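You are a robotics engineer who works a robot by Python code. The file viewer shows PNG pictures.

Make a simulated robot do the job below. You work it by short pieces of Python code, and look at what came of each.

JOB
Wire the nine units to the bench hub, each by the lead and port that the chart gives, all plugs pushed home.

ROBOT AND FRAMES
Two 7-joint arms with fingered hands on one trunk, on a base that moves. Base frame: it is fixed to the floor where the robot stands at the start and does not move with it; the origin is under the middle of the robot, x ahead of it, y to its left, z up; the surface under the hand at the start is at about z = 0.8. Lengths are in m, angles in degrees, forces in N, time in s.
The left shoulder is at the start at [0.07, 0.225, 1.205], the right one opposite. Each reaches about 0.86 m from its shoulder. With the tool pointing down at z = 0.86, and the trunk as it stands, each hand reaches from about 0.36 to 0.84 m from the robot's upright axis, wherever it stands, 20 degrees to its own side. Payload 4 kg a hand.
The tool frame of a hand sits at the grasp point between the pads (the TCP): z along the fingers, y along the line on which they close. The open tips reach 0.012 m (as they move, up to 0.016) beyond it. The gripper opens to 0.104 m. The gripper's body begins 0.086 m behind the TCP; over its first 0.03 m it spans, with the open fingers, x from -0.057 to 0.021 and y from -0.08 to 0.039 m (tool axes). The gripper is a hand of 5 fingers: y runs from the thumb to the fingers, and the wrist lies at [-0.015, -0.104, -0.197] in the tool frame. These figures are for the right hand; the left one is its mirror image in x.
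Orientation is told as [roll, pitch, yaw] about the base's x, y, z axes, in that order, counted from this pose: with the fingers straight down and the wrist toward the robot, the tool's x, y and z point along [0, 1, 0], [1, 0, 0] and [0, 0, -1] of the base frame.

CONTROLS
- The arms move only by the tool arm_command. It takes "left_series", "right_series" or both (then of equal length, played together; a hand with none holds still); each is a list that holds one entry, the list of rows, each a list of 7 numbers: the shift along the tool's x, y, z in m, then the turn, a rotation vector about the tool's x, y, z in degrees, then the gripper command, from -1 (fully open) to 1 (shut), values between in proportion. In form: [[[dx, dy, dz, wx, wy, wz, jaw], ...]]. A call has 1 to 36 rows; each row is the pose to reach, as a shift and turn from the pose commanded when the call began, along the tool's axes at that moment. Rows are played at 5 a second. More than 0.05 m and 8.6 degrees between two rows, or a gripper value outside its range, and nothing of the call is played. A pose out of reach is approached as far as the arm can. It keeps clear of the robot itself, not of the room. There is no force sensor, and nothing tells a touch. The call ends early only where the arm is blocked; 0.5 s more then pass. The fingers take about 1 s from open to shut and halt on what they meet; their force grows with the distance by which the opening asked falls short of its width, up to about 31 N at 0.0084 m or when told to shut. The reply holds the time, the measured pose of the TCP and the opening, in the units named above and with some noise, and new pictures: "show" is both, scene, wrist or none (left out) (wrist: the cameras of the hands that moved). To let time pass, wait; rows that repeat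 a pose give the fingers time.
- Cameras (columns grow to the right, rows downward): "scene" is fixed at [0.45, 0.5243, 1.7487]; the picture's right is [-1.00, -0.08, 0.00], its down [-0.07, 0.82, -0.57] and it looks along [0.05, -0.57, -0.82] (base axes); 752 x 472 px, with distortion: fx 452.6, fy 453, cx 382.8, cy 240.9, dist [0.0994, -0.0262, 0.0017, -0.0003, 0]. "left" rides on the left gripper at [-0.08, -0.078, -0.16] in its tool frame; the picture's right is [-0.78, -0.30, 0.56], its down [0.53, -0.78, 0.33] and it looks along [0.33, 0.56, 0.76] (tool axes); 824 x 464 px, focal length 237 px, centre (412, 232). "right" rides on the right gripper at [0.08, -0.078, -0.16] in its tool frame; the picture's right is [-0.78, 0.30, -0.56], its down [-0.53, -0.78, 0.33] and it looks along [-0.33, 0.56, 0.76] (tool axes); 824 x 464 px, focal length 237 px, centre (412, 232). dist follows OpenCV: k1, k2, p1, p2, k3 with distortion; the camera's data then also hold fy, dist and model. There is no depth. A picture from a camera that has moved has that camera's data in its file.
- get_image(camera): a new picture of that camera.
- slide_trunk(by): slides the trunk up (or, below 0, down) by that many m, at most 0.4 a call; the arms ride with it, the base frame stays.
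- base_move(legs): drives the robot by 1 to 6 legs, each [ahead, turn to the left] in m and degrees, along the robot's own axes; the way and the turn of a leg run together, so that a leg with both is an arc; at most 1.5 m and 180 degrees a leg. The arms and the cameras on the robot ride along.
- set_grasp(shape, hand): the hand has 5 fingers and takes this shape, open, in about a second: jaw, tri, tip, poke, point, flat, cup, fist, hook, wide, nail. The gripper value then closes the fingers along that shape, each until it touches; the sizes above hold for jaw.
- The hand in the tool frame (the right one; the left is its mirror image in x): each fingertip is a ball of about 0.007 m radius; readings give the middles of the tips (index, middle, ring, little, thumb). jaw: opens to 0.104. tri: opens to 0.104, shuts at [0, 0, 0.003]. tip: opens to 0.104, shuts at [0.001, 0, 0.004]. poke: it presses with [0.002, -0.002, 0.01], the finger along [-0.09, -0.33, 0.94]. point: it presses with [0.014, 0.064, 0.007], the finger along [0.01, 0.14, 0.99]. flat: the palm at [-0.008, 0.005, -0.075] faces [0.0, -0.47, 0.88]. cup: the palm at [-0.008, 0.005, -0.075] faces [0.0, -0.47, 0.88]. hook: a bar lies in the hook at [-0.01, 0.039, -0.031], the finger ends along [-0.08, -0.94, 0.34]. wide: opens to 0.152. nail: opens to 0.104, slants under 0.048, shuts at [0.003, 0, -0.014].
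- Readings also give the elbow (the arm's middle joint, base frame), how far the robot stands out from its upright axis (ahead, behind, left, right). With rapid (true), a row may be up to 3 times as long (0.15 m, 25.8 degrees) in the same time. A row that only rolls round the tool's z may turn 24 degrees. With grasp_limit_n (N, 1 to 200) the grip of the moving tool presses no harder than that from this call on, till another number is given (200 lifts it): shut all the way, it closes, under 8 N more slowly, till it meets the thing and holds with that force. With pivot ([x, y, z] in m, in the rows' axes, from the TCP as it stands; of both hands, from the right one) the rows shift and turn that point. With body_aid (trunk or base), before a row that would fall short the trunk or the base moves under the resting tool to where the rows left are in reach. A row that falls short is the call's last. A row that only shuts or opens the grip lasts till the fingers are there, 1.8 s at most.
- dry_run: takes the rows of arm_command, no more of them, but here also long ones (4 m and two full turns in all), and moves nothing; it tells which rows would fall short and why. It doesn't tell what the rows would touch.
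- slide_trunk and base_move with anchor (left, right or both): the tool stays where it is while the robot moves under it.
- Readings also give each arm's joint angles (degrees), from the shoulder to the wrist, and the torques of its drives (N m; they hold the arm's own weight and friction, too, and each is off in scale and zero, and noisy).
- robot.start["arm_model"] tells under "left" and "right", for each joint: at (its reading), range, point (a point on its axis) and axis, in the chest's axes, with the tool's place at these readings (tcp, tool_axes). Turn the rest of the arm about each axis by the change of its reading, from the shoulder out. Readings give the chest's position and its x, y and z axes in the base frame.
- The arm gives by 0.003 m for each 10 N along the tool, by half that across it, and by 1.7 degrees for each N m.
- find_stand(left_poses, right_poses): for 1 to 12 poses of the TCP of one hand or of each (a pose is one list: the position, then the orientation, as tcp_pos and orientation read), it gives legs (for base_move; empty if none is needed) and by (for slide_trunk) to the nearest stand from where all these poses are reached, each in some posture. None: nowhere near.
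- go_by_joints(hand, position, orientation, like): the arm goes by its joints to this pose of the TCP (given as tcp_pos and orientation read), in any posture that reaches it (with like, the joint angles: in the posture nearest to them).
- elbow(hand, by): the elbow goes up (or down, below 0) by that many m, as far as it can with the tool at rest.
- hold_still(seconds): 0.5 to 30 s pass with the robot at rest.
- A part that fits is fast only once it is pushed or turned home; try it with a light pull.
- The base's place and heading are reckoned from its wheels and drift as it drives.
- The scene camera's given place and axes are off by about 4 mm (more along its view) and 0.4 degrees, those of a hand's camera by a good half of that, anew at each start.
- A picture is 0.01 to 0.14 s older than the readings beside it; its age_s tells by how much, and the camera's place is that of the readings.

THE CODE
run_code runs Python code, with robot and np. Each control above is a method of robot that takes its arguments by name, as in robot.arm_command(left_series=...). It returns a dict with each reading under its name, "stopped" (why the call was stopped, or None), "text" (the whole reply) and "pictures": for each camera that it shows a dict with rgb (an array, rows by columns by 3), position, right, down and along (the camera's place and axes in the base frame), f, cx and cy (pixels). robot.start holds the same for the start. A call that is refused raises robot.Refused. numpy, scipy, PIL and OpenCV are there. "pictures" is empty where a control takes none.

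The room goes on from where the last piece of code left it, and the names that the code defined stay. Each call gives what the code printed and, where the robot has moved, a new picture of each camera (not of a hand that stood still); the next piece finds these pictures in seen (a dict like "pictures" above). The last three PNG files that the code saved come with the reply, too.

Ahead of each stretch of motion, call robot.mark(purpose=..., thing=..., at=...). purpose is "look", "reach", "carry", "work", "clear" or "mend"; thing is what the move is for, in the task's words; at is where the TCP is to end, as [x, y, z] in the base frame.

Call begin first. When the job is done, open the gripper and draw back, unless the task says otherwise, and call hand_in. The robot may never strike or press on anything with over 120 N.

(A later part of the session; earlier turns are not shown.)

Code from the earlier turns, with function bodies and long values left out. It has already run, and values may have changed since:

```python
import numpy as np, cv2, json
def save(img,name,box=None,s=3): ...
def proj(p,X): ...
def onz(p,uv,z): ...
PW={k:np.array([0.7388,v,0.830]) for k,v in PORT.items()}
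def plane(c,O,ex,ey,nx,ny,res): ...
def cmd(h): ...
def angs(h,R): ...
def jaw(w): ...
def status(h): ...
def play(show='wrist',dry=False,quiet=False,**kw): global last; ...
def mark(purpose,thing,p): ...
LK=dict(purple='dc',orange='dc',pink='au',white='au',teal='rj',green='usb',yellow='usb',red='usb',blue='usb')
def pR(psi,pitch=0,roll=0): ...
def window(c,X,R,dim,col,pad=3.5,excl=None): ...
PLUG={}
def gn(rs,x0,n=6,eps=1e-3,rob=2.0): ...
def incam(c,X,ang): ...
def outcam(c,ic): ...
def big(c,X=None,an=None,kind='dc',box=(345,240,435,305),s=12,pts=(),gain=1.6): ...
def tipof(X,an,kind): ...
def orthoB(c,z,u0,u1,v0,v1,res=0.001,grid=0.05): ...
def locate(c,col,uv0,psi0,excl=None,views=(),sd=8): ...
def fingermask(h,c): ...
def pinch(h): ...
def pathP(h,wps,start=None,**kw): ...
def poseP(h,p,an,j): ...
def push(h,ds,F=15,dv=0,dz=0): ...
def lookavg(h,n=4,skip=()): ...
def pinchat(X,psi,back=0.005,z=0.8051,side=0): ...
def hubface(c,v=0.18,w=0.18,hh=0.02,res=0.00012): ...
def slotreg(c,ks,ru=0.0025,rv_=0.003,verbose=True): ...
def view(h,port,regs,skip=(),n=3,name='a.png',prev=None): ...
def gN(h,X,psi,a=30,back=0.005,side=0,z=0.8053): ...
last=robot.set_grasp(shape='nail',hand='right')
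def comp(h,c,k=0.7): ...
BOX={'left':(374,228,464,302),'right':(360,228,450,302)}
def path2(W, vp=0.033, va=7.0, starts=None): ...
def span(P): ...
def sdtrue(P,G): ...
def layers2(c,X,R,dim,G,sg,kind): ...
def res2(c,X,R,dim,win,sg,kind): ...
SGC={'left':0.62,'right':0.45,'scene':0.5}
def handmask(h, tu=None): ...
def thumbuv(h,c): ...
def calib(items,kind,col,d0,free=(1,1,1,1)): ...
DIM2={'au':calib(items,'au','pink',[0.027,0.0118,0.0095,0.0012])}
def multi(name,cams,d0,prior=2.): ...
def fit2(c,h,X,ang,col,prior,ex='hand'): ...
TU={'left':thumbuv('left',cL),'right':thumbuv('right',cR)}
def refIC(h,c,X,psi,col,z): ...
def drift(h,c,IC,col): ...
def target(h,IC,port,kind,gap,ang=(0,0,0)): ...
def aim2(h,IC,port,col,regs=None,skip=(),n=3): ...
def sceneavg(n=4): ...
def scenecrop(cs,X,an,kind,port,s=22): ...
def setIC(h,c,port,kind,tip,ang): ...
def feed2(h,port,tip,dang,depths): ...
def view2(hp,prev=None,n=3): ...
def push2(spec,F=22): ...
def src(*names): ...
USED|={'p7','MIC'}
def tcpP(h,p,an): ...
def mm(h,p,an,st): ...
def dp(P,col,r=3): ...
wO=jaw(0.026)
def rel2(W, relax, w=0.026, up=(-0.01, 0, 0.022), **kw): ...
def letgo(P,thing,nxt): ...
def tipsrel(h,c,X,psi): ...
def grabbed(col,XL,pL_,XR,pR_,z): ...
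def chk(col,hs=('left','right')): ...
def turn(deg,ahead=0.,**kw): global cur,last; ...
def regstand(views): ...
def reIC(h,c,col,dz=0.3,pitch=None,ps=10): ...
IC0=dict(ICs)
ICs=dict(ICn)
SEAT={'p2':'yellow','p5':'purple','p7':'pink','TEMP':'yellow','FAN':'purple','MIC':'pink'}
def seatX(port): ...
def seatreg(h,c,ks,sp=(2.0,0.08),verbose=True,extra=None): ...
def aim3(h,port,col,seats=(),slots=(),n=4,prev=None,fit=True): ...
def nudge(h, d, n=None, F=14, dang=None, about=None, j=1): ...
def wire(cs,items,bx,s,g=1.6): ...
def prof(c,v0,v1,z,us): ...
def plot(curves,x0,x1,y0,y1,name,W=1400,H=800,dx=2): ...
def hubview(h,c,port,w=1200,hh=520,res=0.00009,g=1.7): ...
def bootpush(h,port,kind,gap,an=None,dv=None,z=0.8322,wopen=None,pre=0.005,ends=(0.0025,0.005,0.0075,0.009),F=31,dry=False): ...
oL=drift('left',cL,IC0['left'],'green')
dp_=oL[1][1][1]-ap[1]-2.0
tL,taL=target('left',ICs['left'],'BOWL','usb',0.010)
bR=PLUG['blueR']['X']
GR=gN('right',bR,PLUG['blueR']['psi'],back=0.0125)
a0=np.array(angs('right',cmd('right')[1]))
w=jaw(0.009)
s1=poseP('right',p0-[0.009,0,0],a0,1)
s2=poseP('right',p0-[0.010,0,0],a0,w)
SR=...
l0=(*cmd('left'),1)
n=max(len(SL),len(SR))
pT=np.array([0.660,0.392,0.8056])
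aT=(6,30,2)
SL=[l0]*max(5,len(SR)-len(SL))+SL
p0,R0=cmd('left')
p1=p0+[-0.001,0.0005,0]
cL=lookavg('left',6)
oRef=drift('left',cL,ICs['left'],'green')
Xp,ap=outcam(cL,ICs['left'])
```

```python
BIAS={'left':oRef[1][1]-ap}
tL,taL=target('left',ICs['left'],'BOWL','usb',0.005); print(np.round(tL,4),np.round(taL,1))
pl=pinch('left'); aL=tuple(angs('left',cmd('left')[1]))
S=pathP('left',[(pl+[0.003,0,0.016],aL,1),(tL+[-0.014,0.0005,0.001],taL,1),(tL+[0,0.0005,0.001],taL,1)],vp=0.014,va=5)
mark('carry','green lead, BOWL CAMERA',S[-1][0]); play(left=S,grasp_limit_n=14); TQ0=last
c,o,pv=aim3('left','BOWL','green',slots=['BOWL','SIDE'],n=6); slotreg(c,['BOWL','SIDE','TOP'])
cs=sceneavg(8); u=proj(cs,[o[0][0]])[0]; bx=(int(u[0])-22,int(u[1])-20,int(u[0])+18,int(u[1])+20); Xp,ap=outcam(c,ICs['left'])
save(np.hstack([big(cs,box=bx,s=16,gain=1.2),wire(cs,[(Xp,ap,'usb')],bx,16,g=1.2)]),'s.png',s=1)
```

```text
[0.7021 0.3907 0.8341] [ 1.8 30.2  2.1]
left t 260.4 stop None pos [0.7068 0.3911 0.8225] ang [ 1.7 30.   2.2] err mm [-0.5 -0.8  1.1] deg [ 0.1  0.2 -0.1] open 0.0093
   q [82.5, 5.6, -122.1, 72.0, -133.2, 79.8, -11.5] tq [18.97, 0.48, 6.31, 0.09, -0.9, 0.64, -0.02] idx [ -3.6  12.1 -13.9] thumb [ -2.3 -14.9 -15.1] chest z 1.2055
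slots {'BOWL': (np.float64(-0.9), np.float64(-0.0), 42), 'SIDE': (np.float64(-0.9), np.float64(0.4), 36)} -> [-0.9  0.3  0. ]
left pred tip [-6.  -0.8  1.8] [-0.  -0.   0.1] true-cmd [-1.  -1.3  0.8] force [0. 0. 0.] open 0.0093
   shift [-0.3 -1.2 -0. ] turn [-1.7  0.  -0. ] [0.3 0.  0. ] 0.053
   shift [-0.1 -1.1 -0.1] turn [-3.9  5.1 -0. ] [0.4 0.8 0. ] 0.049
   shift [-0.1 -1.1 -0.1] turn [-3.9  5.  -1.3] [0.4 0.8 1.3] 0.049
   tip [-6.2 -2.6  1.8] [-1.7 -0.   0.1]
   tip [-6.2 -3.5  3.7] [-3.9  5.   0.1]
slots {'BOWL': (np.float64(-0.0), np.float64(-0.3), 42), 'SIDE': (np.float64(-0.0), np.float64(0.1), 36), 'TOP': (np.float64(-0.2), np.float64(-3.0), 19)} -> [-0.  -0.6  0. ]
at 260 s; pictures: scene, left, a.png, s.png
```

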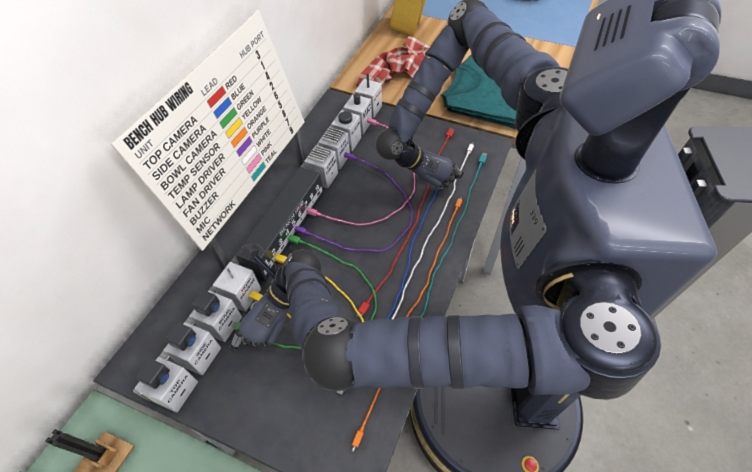

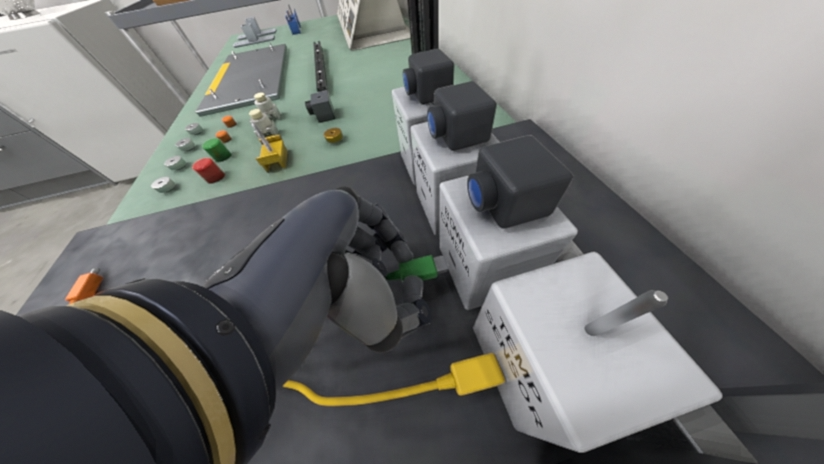

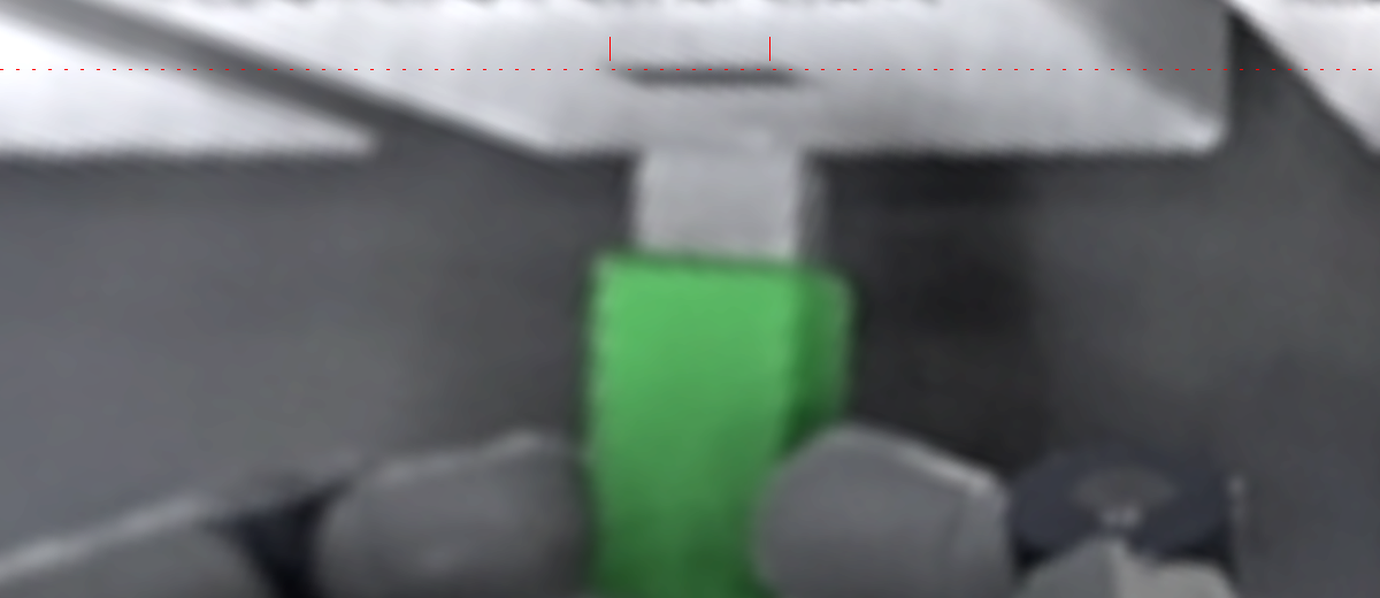

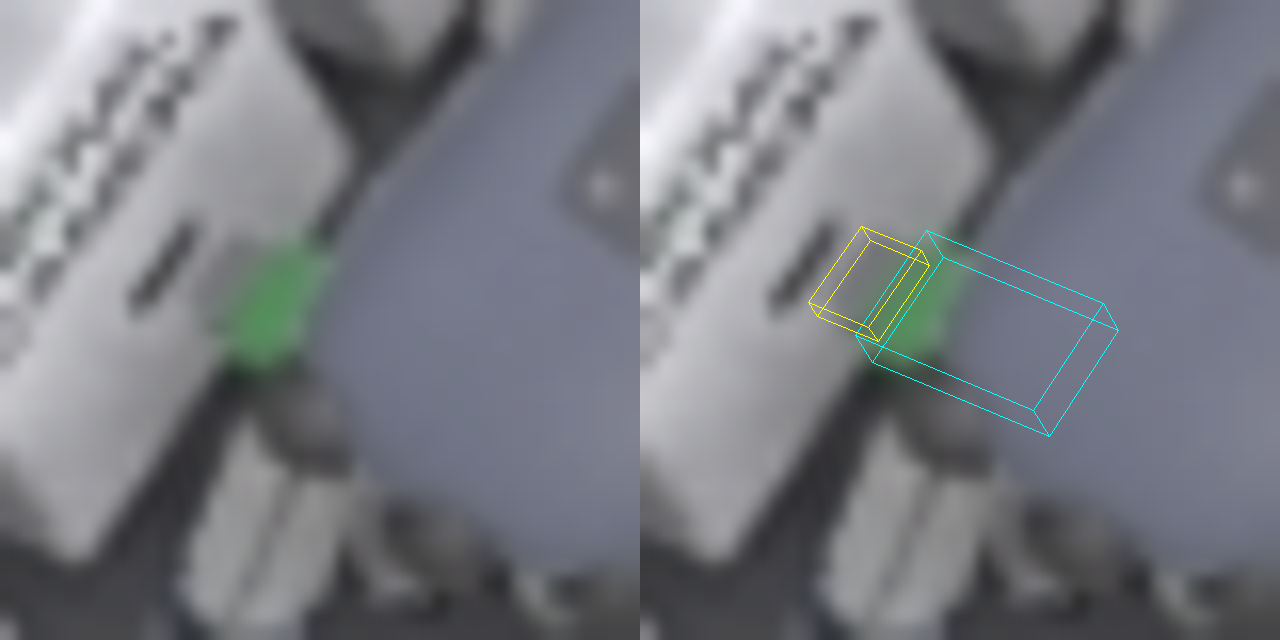

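```python
def joint(h,c,cs,X,an,col,vis=0.006,prior=(3,3,4,6,0.01,0.01),show=True):
    kind=LK[col]; dim=DIM2[kind]; Rz=pR(an[0]); prior=np.array(prior,float); x=np.zeros(6); an=np.array(an,float)
    f=lambda x:(X+Rz@x[:3]*1e-3,pR(*(an+x[3:])))
    ufront=X[0]+dim[0]/2
    def exs(G): return np.array([onz(cs,g,X[2]+dim[2]/2)[0] for g in G])<ufront-vis
    for rep in range(2):
        w1=window(c,*f(x),dim[:3],col,pad=3 if rep==0 else 2.2,excl=handmask(h,TU.get(h))); w2=window(cs,*f(x),dim[:3],col,pad=2.5,excl=exs)
        rs=lambda x:np.r_[res2(c,*f(x),dim,w1,SGC[h],kind)/0.1,res2(cs,*f(x),dim,w2,0.6,kind)/0.1,x/prior]
        x,sd=gn(rs,x,n=7,eps=0.02,rob=1.0)
    if show: print('joint',np.round(x,1),np.round(sd,1),len(w2[0]),'rms',np.round(np.sqrt(np.mean((res2(cs,*f(x),dim,w2,0.6,kind))**2)),3))
    return f(x)[0],an+x[3:]
csr=slotreg(cs,['BOWL','SIDE']); slotreg(csr,['BOWL']); slotreg(csr,['TOP'])
X0,a0=o[1][0],o[1][1]-BIAS['left']
for vis in(0.004,0.006):
    Xj,aj=joint('left',c,csr,X0,a0,'green',vis); print(np.round((Xj-PW['BOWL'])*1e3,1),np.round(aj,1),'tip',np.round((tipof(Xj,aj,'usb')-PW['BOWL'])*1e3,1))
im=plane(csr,[0.725,0.39,PW['BOWL'][2]],[0,-1,0],[-1,0,0],700,500,0.0001)
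for x in(350-82,350,350+82): cv2.line(im,(x,0),(x,60),(255,0,0),1)
save(np.hstack([im,plane(c,[0.725,0.39,PW['BOWL'][2]],[0,-1,0],[-1,0,0],700,500,0.0001)]),'s.png',s=1)
```

```text
slots {'BOWL': (np.float64(-0.1), np.float64(0.1), 58), 'SIDE': (np.float64(-0.0), np.float64(-0.1), 81)} -> [-0. -0.  0.]
slots {'BOWL': (np.float64(-0.1), np.float64(0.1), 58)} -> [-0.1  0.1  0. ]
slots {'TOP': (np.float64(-0.0), np.float64(-0.1), 83)} -> [-0.  -0.1  0. ]
joint [ 0.1  0.8 -1.5  0.1  0.   0. ] [0.1 0.2 0.3 0.3 0.  0. ] 52 rms 0.088
[-28.9  -1.1   0.2] [-2.5  1.8  0.1] tip [-6.  -2.1  0.9]
joint [ 0.1  1.1 -2.   0.1  0.  -0. ] [0.1 0.2 0.3 0.3 0.  0. ] 63 rms 0.075
[-28.9  -0.8  -0.3] [-2.4  1.8  0.1] tip [-5.9 -1.8  0.4]
at 260 s; pictures: s.png
```

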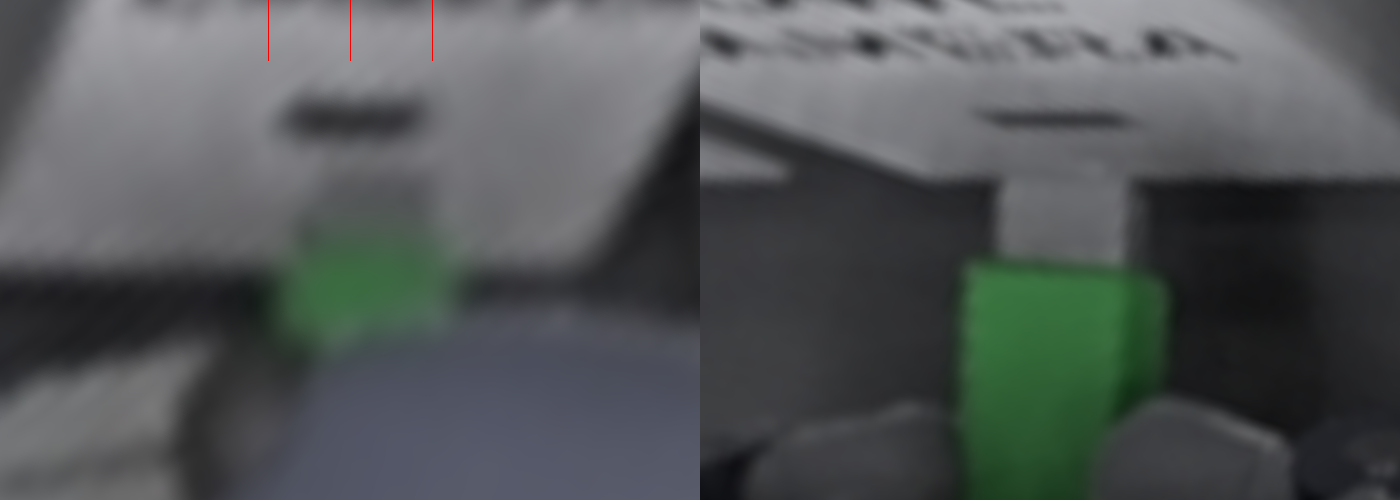

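```python
ICs['left']=incam(c,(Xj+joint('left',c,csr,X0,a0,'green',0.004)[0])/2,aj)
def enter(h,port,tip,dang,depths,F=14,off=(0,0)):
    p0,R0=cmd(h); D=pR(*dang); T=PW[port]+np.array(tip)*1e-3
    return play(**{h:[(PW[port]+np.array([d_,off[0],off[1]])*1e-3+D@(p0-T),D@R0,1) for d_ in depths]},grasp_limit_n=F,quiet=True)
mark('work','green lead, BOWL CAMERA',cmd('left')[0]+[0.016,0.002,0])
enter('left','BOWL',(-6,-1.95,0.5),(3.2,0,0),(-4,-2.2,-0.5,1.5,3.5,5),off=(0.4,0),F=16)
c,o,pv=aim3('left','BOWL','green',seats=['TEMP'],n=6,prev=pv); status('left')
```

```text
joint [ 0.1  0.8 -1.5  0.1  0.   0. ] [0.1 0.2 0.3 0.3 0.  0. ] 52 rms 0.088
pnp ['orangeL'] drop [] [ 0.04  0.07  0.04 -0.    0.   -0.  ] [0.61 0.4  0.51] 0.0
left pred tip [ 3.9  0.1 -0.6] [0.6 1.7 0.1] true-cmd [-2.1 -1.6  0.1] force [-4.   0.7 -1.6] open 0.0094
   shift [-1.   0.3  0. ] turn [ 0.1  0.  -0. ] [0.3 0.  0. ] 0.045
   shift [-0.9  0.2  0.1] turn [-1.3  3.1 -0. ] [0.4 0.8 0. ] 0.043
   shift [-0.9  0.2  0.1] turn [-1.3  3.1 -0.3] [0.4 0.8 1.5] 0.043
   tip [ 2.9  0.4 -0.6] [0.7 1.7 0.1]
   tip [ 2.9 -0.3  0.7] [-0.7  4.8  0.1]
left t 262.1 stop None pos [0.7163 0.3929 0.8204] ang [ 4.9 30.1  2.3] err mm [-1.8  0.  -0.5] deg [ 0.2  0.1 -0.1] open 0.0094
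   q [81.3, 3.2, -121.1, 66.6, -131.4, 80.4, -12.4] tq [21.28, 0.33, 8.05, -0.73, -1.54, 0.16, 0.14] idx [ -3.6  12.1 -13.9] thumb [ -2.2 -14.  -15.3] chest z 1.2052
at 262 s; pictures: scene, left, a.png
```

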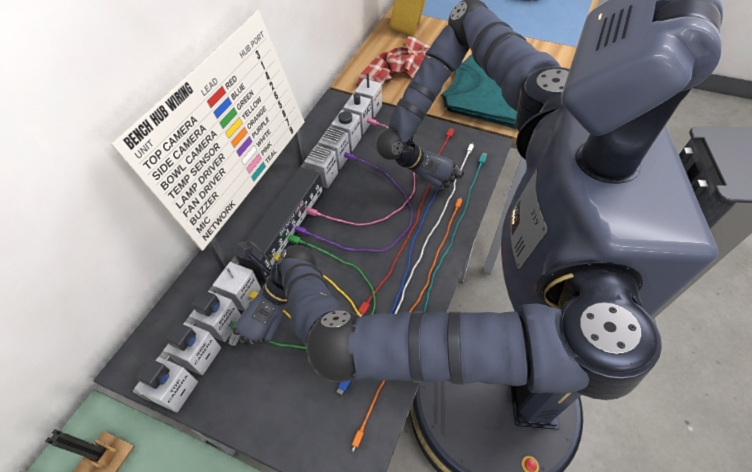

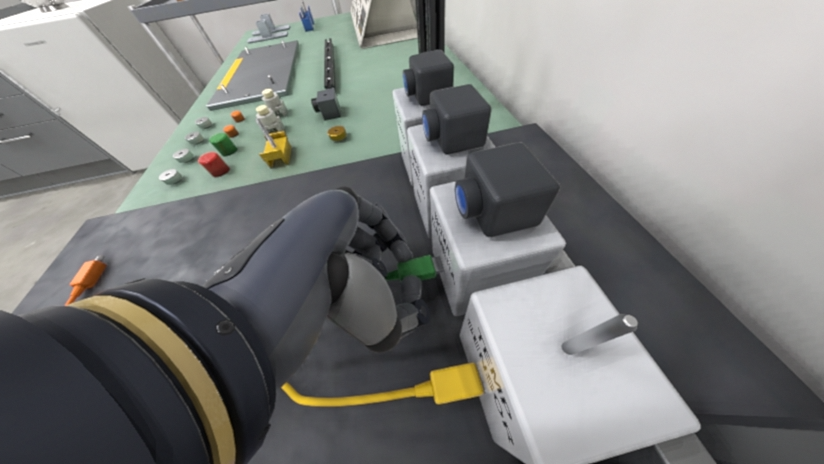

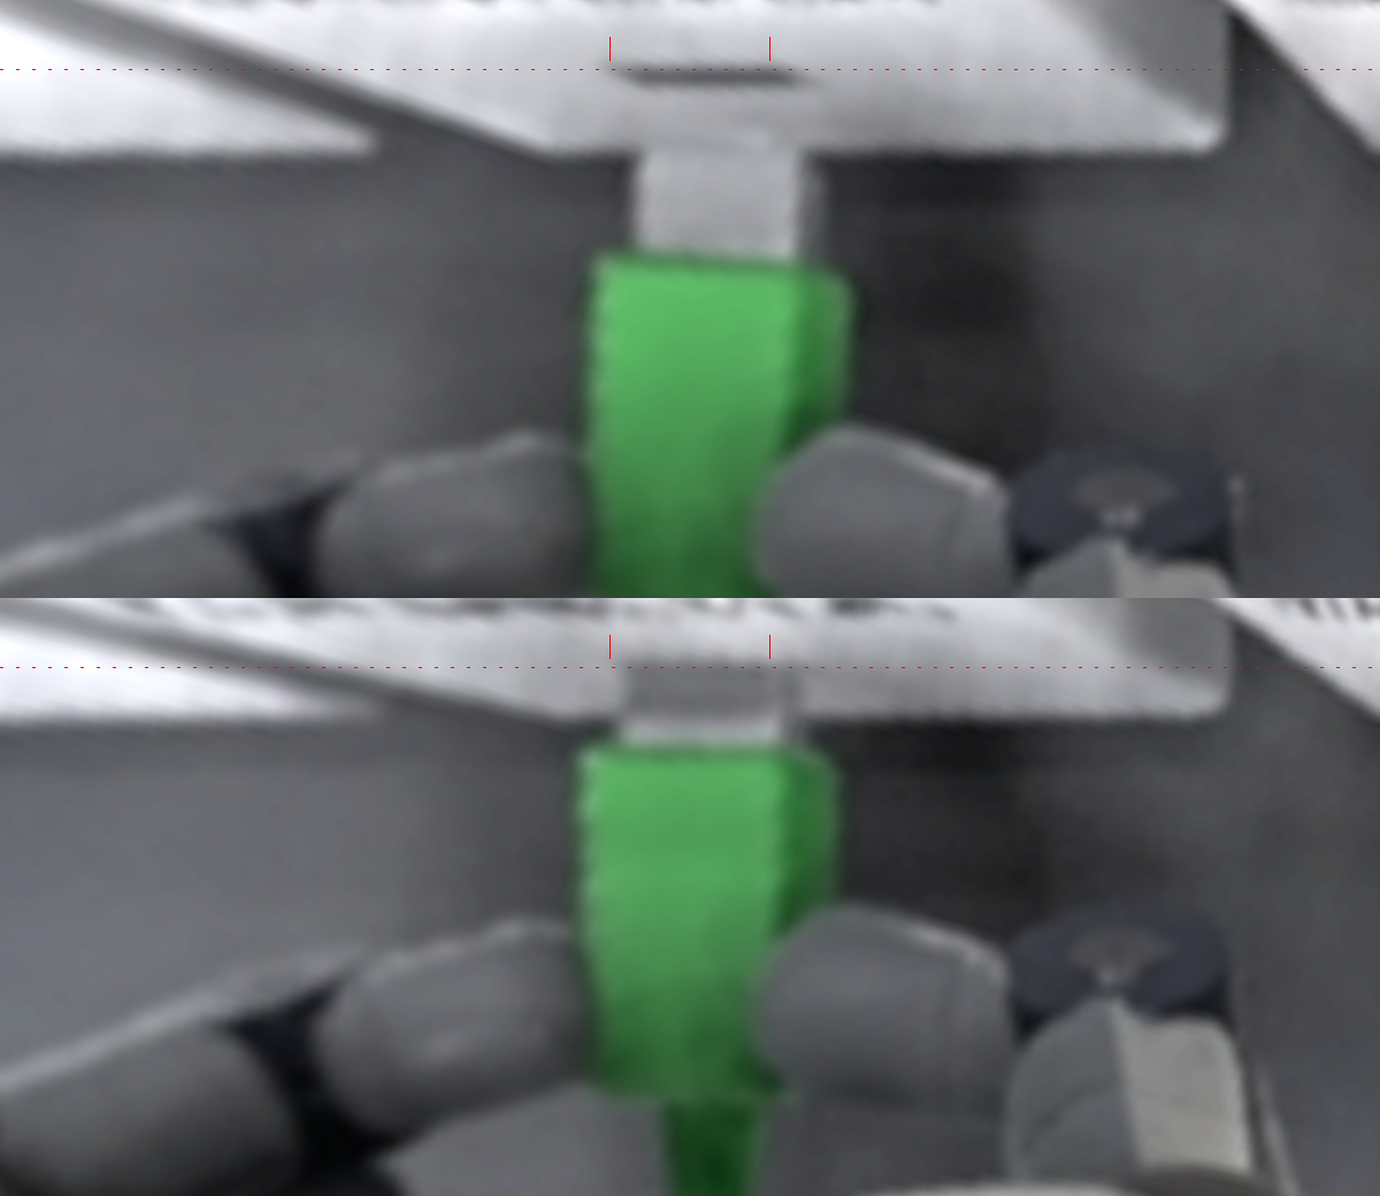

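```python
h='left'; p0=pinch(h); a0=np.array(angs(h,cmd(h)[1])); print(np.round(p0,4),a0)
w=jaw(0.0185); aB=(6,29.5,1.8); uB=0.738-0.0064-0.0278-0.0088; vB=PW['BOWL'][1]+0.0018
s1=poseP(h,p0-[0.002,0,0],a0,w)
S=[s1]+pathP(h,[((uB+0.003,vB,p0[2]),aB,w),((uB,vB,0.8325),aB,w)],start=s1,vp=0.010,va=5)
play(left=S,grasp_limit_n=16,quiet=True)
c,o,pv=aim3('left','BOWL','green',seats=['TEMP'],n=6,prev=pv,fit=False)
Xb=PW['BOWL']-[0.0064+0.0139,0,0]; cs=sceneavg(8); Xj,aj=joint('left',c,cs,Xb,(0,0,0),'green',0.010,prior=(3,3,4,6,0.01,0.01)); print(np.round((Xj-PW['BOWL'])*1e3,1),np.round(aj,1))
save(np.hstack([big(cs,box=bx,s=16,gain=1.2),wire(cs,[(Xb,(0,0,0),'usb')],bx,16,g=1.2)]),'s.png',s=1)
```

```text
[0.713  0.3919 0.8346] [ 5.00502718 30.1653591   2.0803775 ]
pnp ['orangeL'] drop [] [ 0.24 -0.28  0.35  0.01  0.02  0.01] [0.6  0.4  0.53] 0.02
left pred tip [-11.8   0.9  -2.8] [ 1.5  1.2 -0.2] true-cmd [ 0.3 -0.8  0.2] force [ 1.4  0.8 -0.8] open 0.0189
joint [ 0.8 -0.1 -0.7 -0.  -0.   0. ] [0.1 0.1 0.2 0.2 0.  0. ] 93 rms 0.05
[-19.5  -0.1  -0.7] [-0. -0.  0.]
at 264 s; pictures: scene, left, a.png, s.png
```

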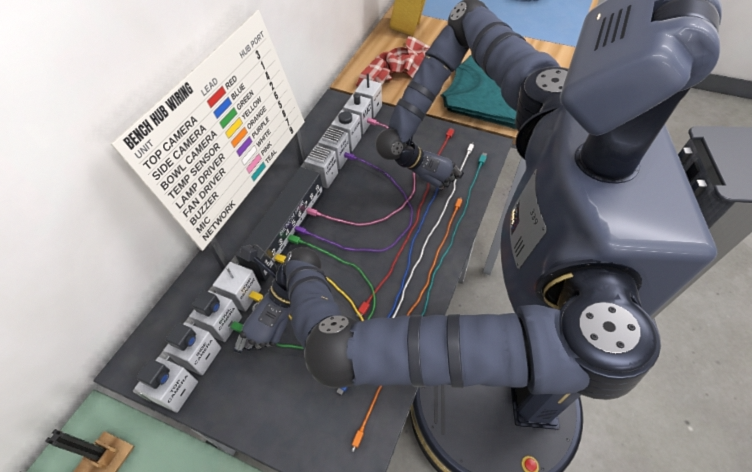

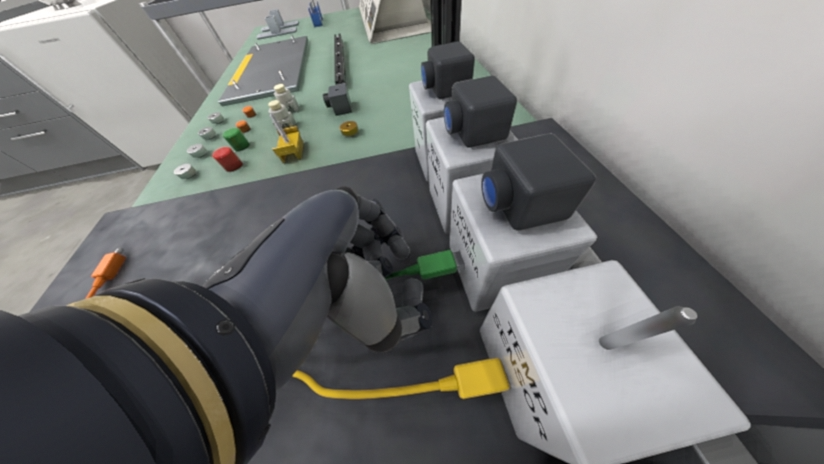

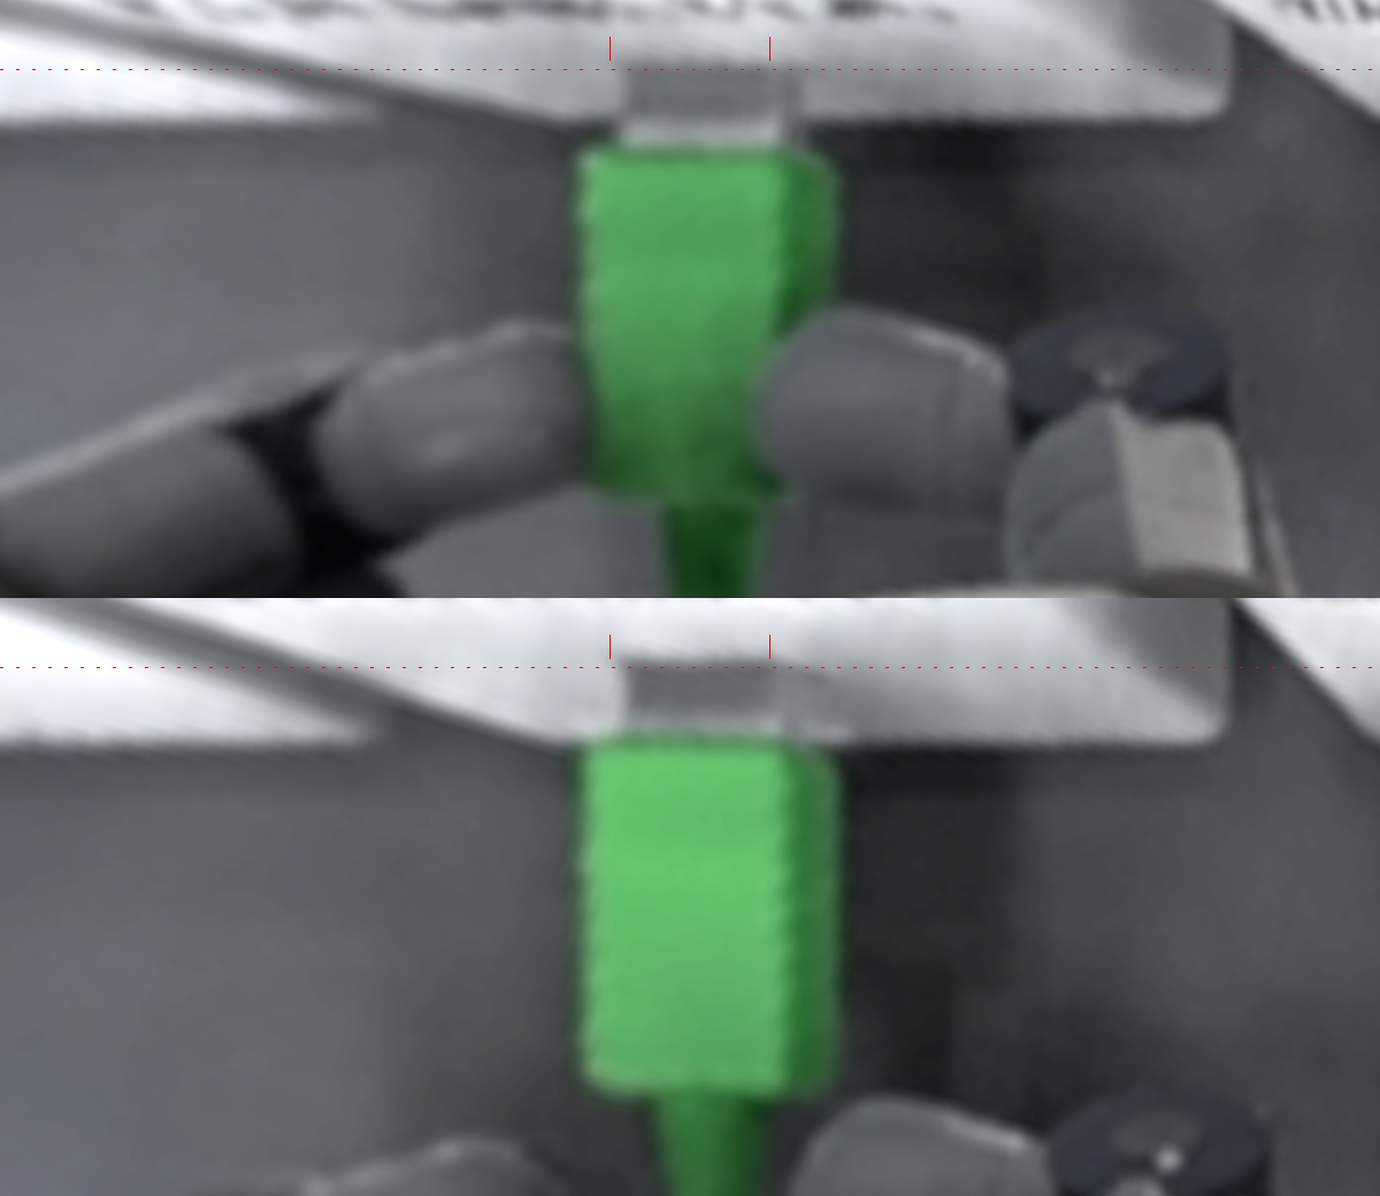

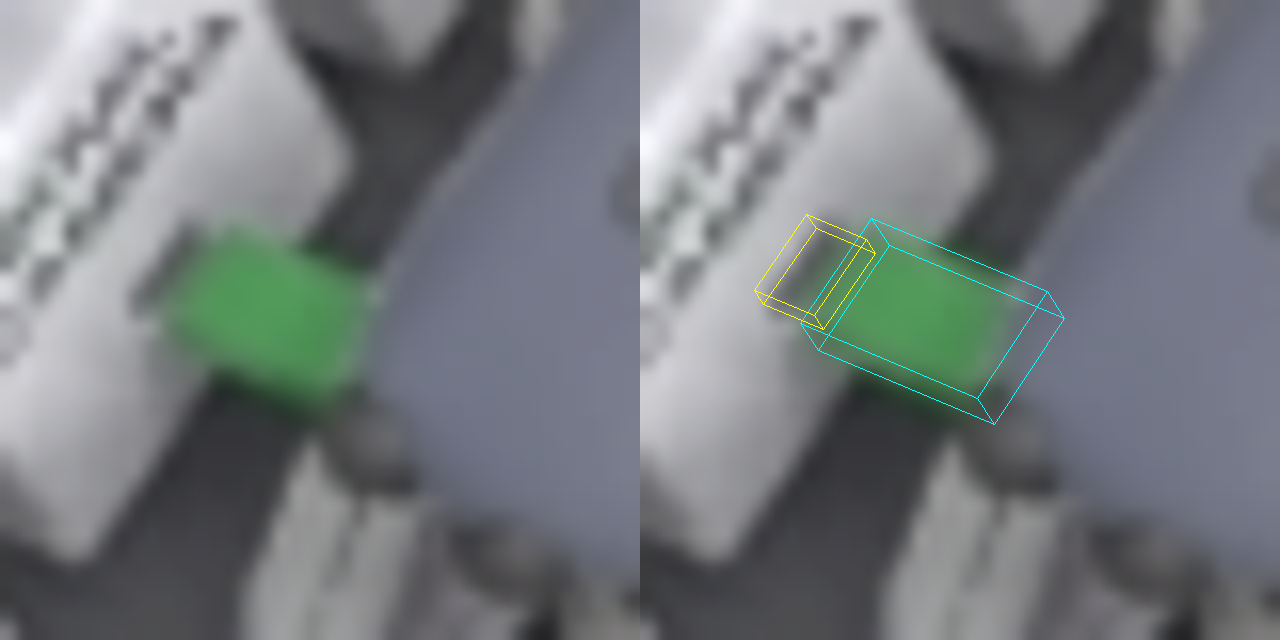

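```python
S=[poseP('left',(uB,vB,0.8325),aB,1)]+[poseP('left',(u,vB,0.8325),aB,1) for u in(0.698,0.701,0.704,0.707,0.709)]
play(left=S,grasp_limit_n=31,quiet=True)
c,o,pv=aim3('left','BOWL','green',seats=['TEMP'],n=6,prev=pv,fit=False)
```

```text
pnp ['orangeL'] drop [] [ 0.16  0.95  0.08 -0.03  0.01 -0.03] [0.6  0.41 0.52] 0.05
left pred tip [-4.5  2.4 -5.6] [ 1.7  0.8 -0.3] true-cmd [-6.5  0.6 -2.4] force [-14.1   1.2  -1.5] open 0.0003
at 266 s; pictures: scene, left, a.png
```

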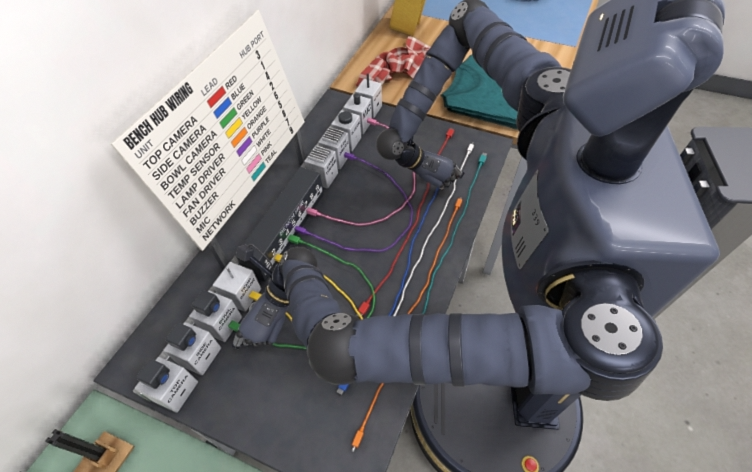

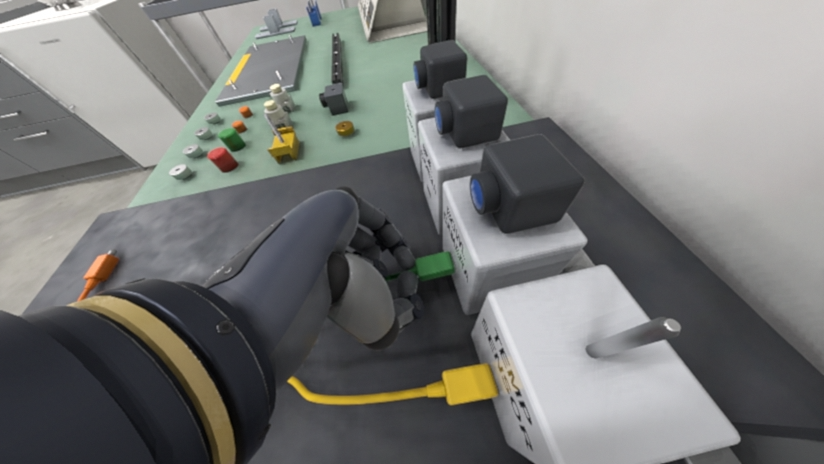

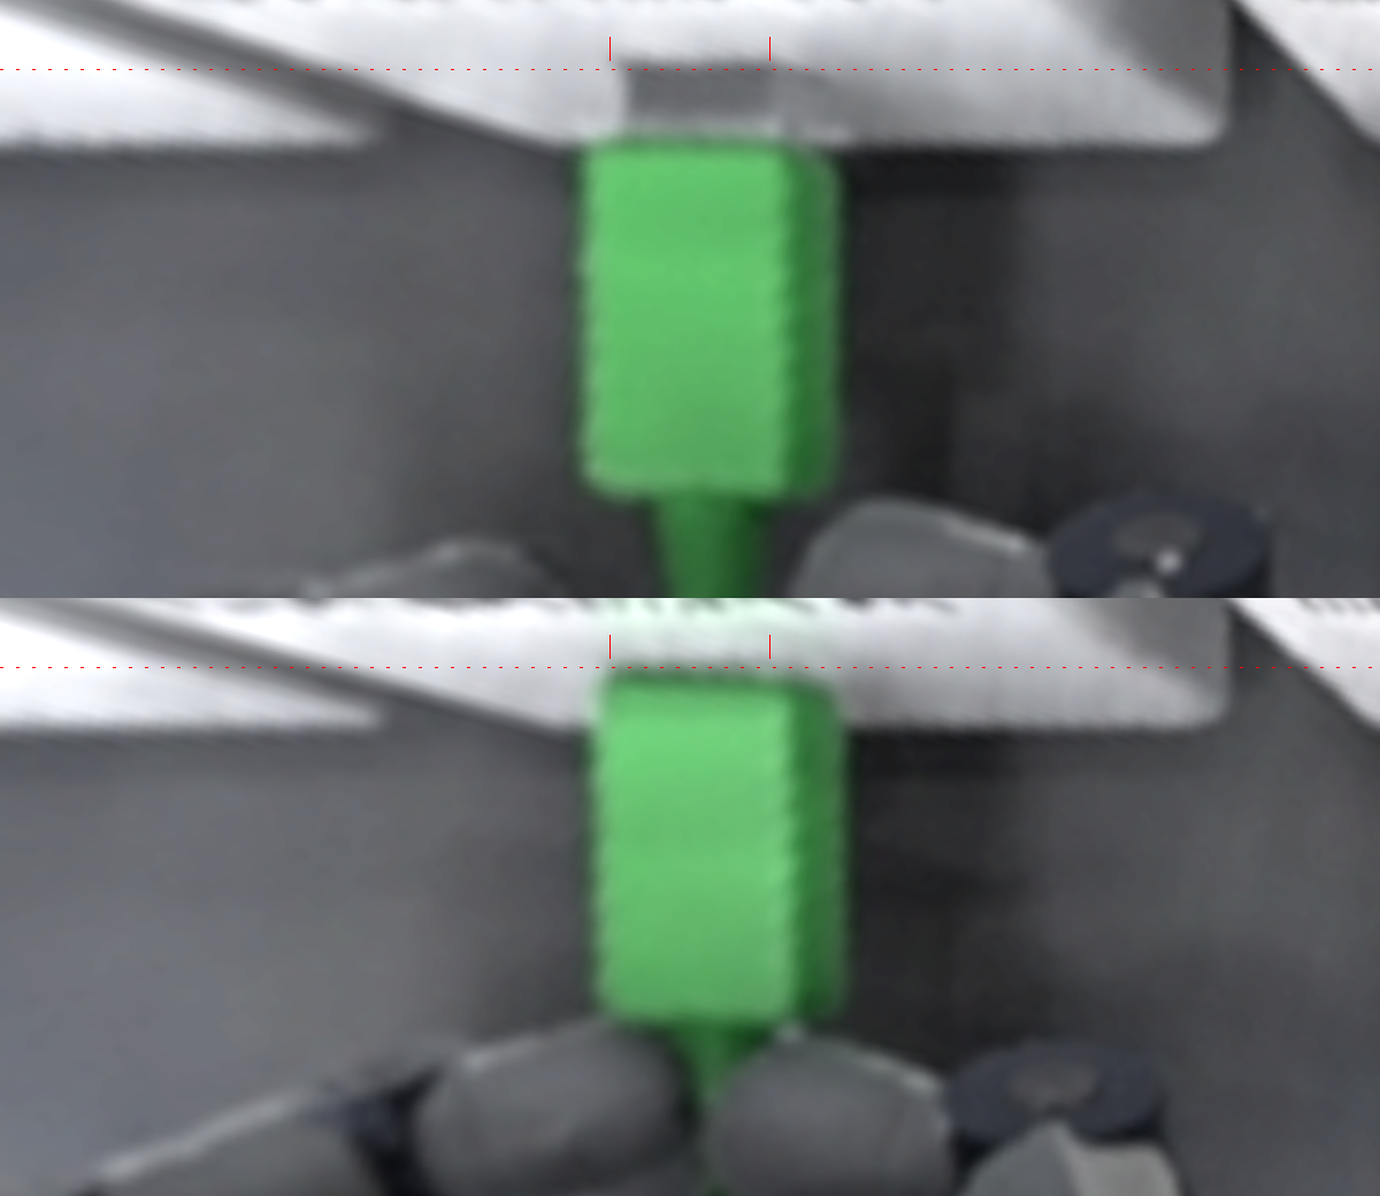

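```python
USED.add('BOWL'); SEAT['BOWL']='green'
def unboot(h,wps,pre=0.007,w0=0.009,**kw):
    p0=pinch(h); a0=np.array(angs(h,cmd(h)[1])); w=jaw(w0)
    s1=poseP(h,p0-[pre,0,0],a0,1); s2=poseP(h,p0-[pre+0.001,0,0],a0,w)
    return [s1,s2],pathP(h,[(p0+[-pre-0.005,0,0.022],a0,w)]+list(wps),start=s2,**kw)
bL=PLUG['blueL']['X']; GL=gN('left',bL,90,back=0.007)
A,S=unboot('left',[((0.59,0.395,0.885),(42,30,2),wO),(GL[0]+[0,-0.006,0.034],GL[1],wO)],vp=0.04,va=8)
d=play(left=A+S,dry=True)
mark('clear','green lead',A[-1][0]); play(left=A,grasp_limit_n=12,show='none',quiet=True)
mark('reach','blue lead',S[-1][0]); play(left=S); TQ0=last
cL=lookavg('left',3); cR=lookavg('right',3)
bL,aL_=locate(cL,'blue',bL,90,excl=fingermask('left',cL)); bR,aR_=locate(cR,'blue',bR,-89.4,excl=fingermask('right',cR))
print(comp('left',cL,1),comp('right',cR,1))
save(np.hstack([orthoB(cL,0.804,0.38,0.60,0.22,0.50,res=0.0004),orthoB(cR,0.804,0.36,0.58,-0.40,-0.12,res=0.0004)]),'a.png',s=1)
cs=sceneavg(); save(orthoB(cs,0.804,0.30,0.80,-0.48,0.62,res=0.0007),'s.png',s=1)
```

```text
18 rows: every row is in reach
left fingertips at the last pose, as now bent (base frame): [[0.554, 0.227, 0.838], [0.554, 0.192, 0.872], [0.551, 0.174, 0.869], [0.549, 0.161, 0.868], [0.567, 0.219, 0.838]]
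left t 271.3 stop None pos [0.4564 0.3963 0.8255] ang [93.4 30.   2.1] err mm [-0.5  0.5 -0.1] deg [-0.   0.1 -0.1] open 0.0247
   q [78.8, 12.4, -115.1, 79.5, -79.2, 106.1, 63.2] tq [17.52, 1.24, 7.62, 2.56, 0.18, 0.96, -0.12] idx [ -2.2  20.  -12.6] thumb [ -2.4 -19.7 -15. ] chest z 1.2077
pnp ['orangeL'] drop [] [-1.08  0.48  0.32 -0.02 -0.03  0.  ] [0.37 0.33 0.69] 0.06
pnp ['redR', 'tealR'] drop [] [-0.45  1.28  0.13 -0.02 -0.01 -0.04] [0.35 0.3  0.35] 0.07
blue [0.4572 0.4021 0.8051] 85.0 [0.06 0.05 0.32] 0.047
blue [ 0.4584 -0.2279  0.8051] -90.0 [0.07 0.05 0.32] 0.054
[ 0.00120667  0.00050174 -0.        ] [ 0.00136919  0.00170288 -0.        ]
at 271 s; pictures: scene, left, a.png, s.png
```

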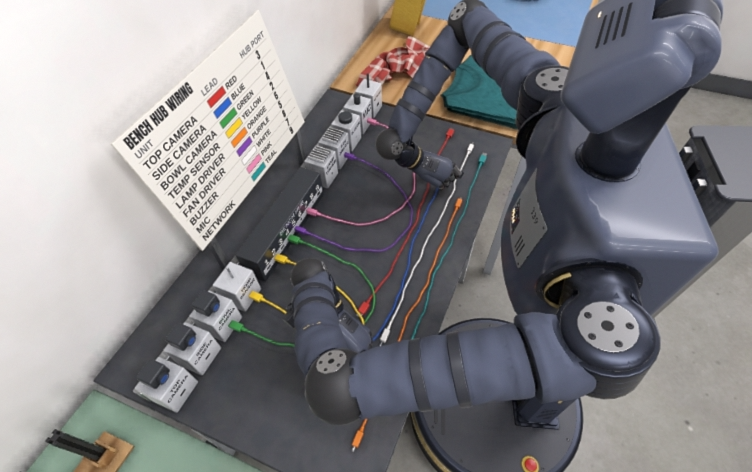

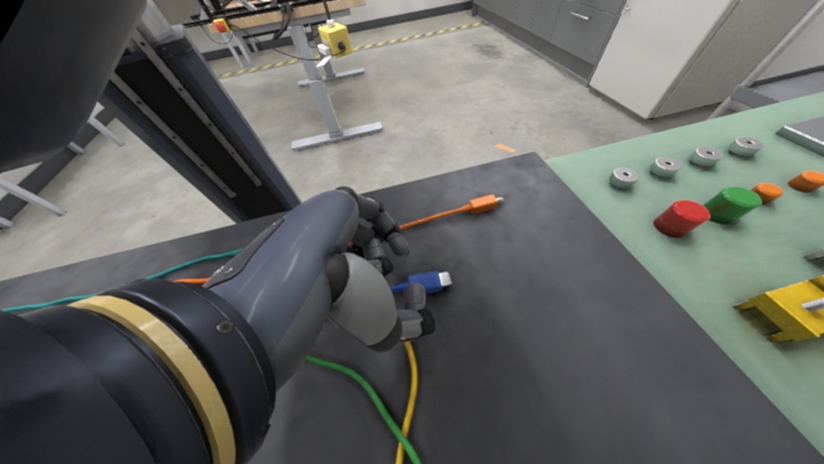

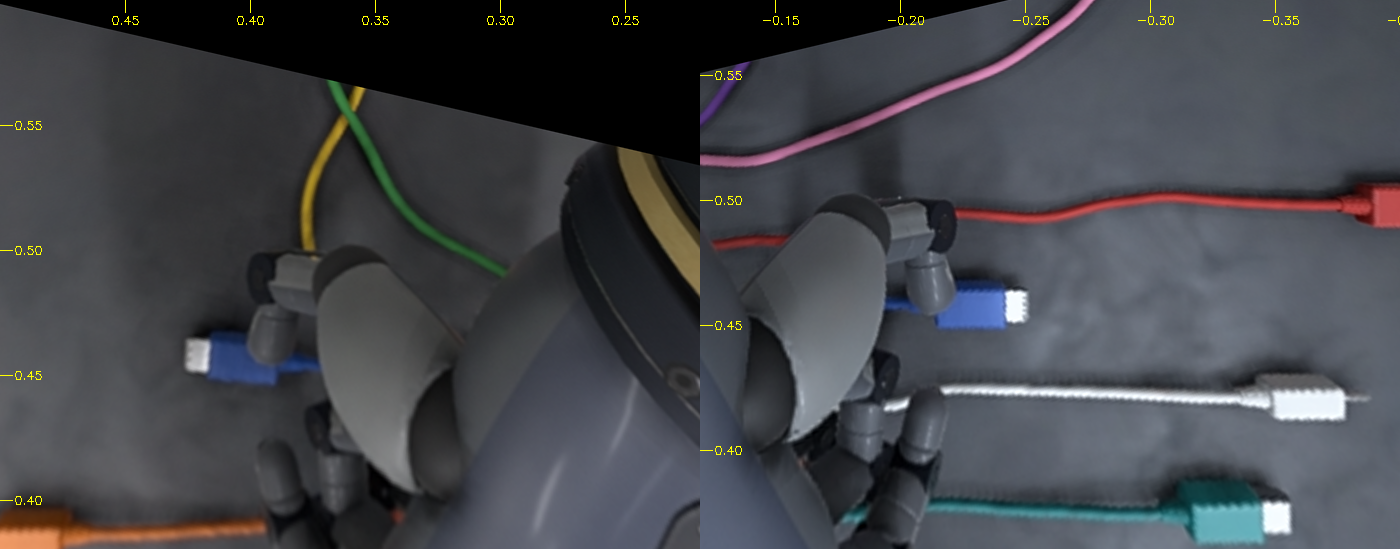

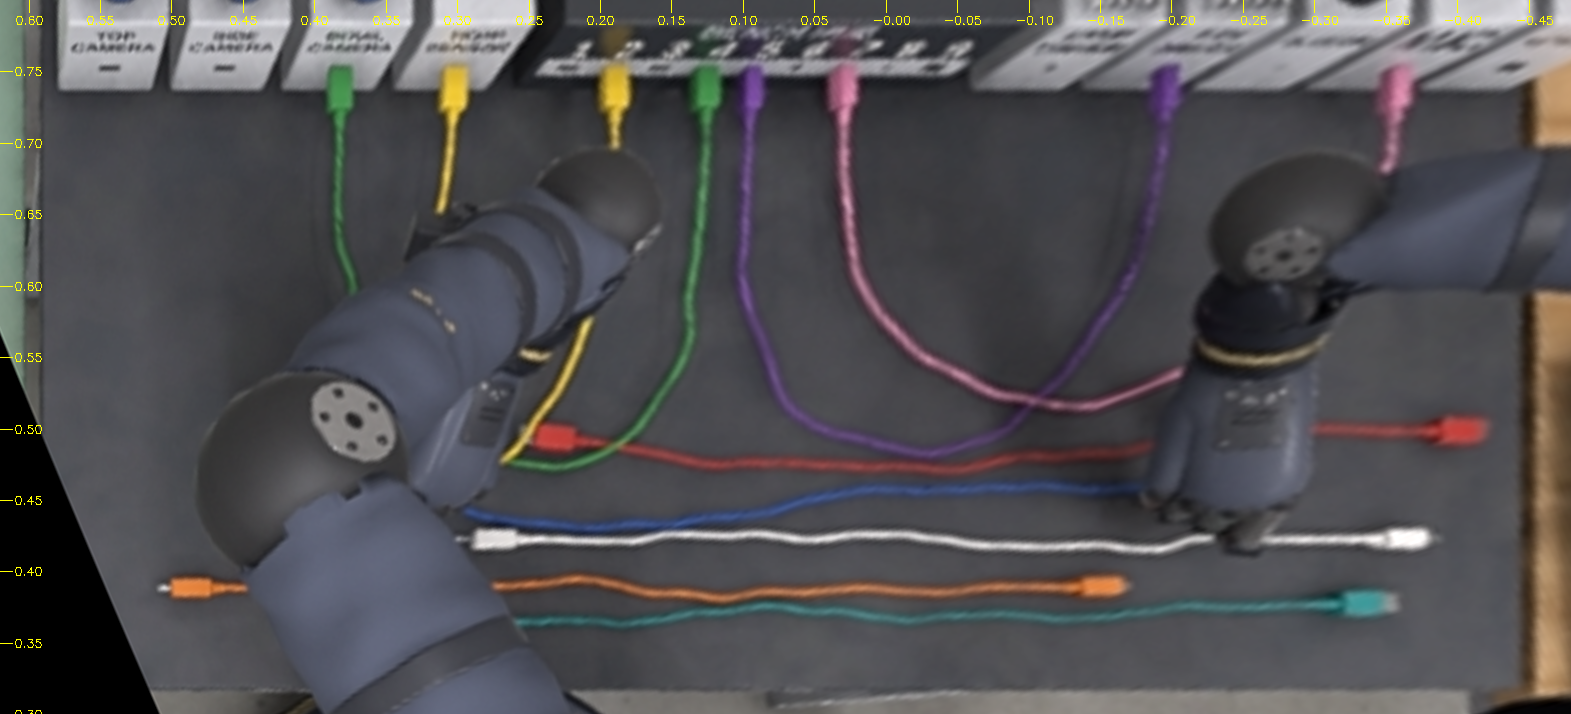

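```python
psL,psR=aL_[0],aR_[0]
GL=gN('left',bL,psL,back=0.007); GR=gN('right',bR,psR,back=0.0128); eR=comp('right',cR); eL=comp('left',cL)
aS=(-93,22,-2); zS=0.8072
SR=pathP('right',[(np.array([0.4505,-0.256,0.826])+eR,aS,jaw(0.006)),(np.array([0.4495,-0.264,zS])+eR,aS,jaw(0.006))],vp=0.018,va=5)
s=SR[-1]; SR+=pathP('right',[(np.array([0.4605,-0.262,zS])+eR,aS,jaw(0.026)),(np.array([0.4600,-0.240,zS])+eR,(-93,25,-2),jaw(0.027)),(np.r_[GR[0][:2],zS]+eR,(GR[1][0],28,-2),jaw(0.026))],start=s,vp=0.011,va=4)
SL=pathP('left',[(GL[0]+eL,GL[1],wO)],vp=0.012); l0=(*cmd('left'),wO); SL=[l0]*(len(SR)-len(SL))+SL
d=play(left=SL,right=SR,dry=True)
mark('reach','blue lead',SR[-1][0]); play(left=SL,right=SR)
cL=lookavg('left',3); cR=lookavg('right',3,skip=('redR',))
bL,aL_=locate(cL,'blue',bL,psL,excl=fingermask('left',cL)); bR,aR_=locate(cR,'blue',bR,psR,excl=fingermask('right',cR))
tipsrel('left',cL,bL,aL_[0]); tipsrel('right',cR,bR,aR_[0])
save(np.hstack([big(cL,bL,aL_,'usb',box=(354,215,484,365),s=5),big(cR,bR,aR_,'usb',box=(340,215,470,365),s=5)]),'a.png',s=1)
```

```text
13 rows: every row is in reach
left fingertips at the last pose, as now bent (base frame): [[0.541, 0.236, 0.805], [0.555, 0.202, 0.827], [0.552, 0.184, 0.826], [0.548, 0.171, 0.826], [0.578, 0.221, 0.804]]
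right fingertips at the last pose, as now bent (base frame): [[0.35, -0.343, 0.807], [0.383, -0.329, 0.83], [0.392, -0.313, 0.83], [0.398, -0.302, 0.831], [0.388, -0.359, 0.807]]
left t 274.4 stop None pos [0.4578 0.4001 0.7938] ang [88.2 30.1  2. ] err mm [ 0.7 -0.5  2.2] deg [ 0.1 -0.  -0.3] open 0.0256
   q [76.5, 11.0, -117.7, 77.9, -83.7, 104.0, 59.1] tq [15.49, 1.62, 5.49, 2.73, -0.02, 0.02, -0.24] idx [ -2.7  19.8 -14.5] thumb [ -3.6 -19.9 -15.5] chest z 1.2053
right t 274.4 stop None pos [ 0.4561 -0.2174  0.7934] ang [-93.3  28.   -2. ] err mm [-2.5  1.1  0. ] deg [ 0.  -0.   0.2] open 0.0258
   q [75.3, 69.0, -121.3, 109.1, -85.0, 89.1, 71.1] tq [8.38, 3.04, 6.76, 2.18, 0.35, 0.18, -0.11] idx [  2.4  20.8 -13.8] thumb [  2.8 -19.9 -16.1] chest z 1.2053
pnp ['orangeL'] drop [] [-0.99  0.53  0.33 -0.02 -0.03 -0.  ] [0.34 0.32 0.68] 0.05
pnp ['tealR'] drop [] [-1.66 -0.88 -0.66  0.03 -0.04 -0.  ] [0.39 0.35 0.69] 0.08
blue [0.4576 0.4015 0.8051] 84.2 [0.04 0.04 0.22] 0.063
blue [ 0.4602 -0.2278  0.8051] -90.6 [0.05 0.04 0.25] 0.059
left index [-8.5 20.6  3.9] thumb [ -5.5 -19.    3.8] force [ 1.  -1.5  7.6]
right index [-11.7 -23.3   3. ] thumb [-10.5  17.4   3.7] force [-1.3 -0.1  1.9]
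at 274 s; pictures: scene, right, left, a.png
```

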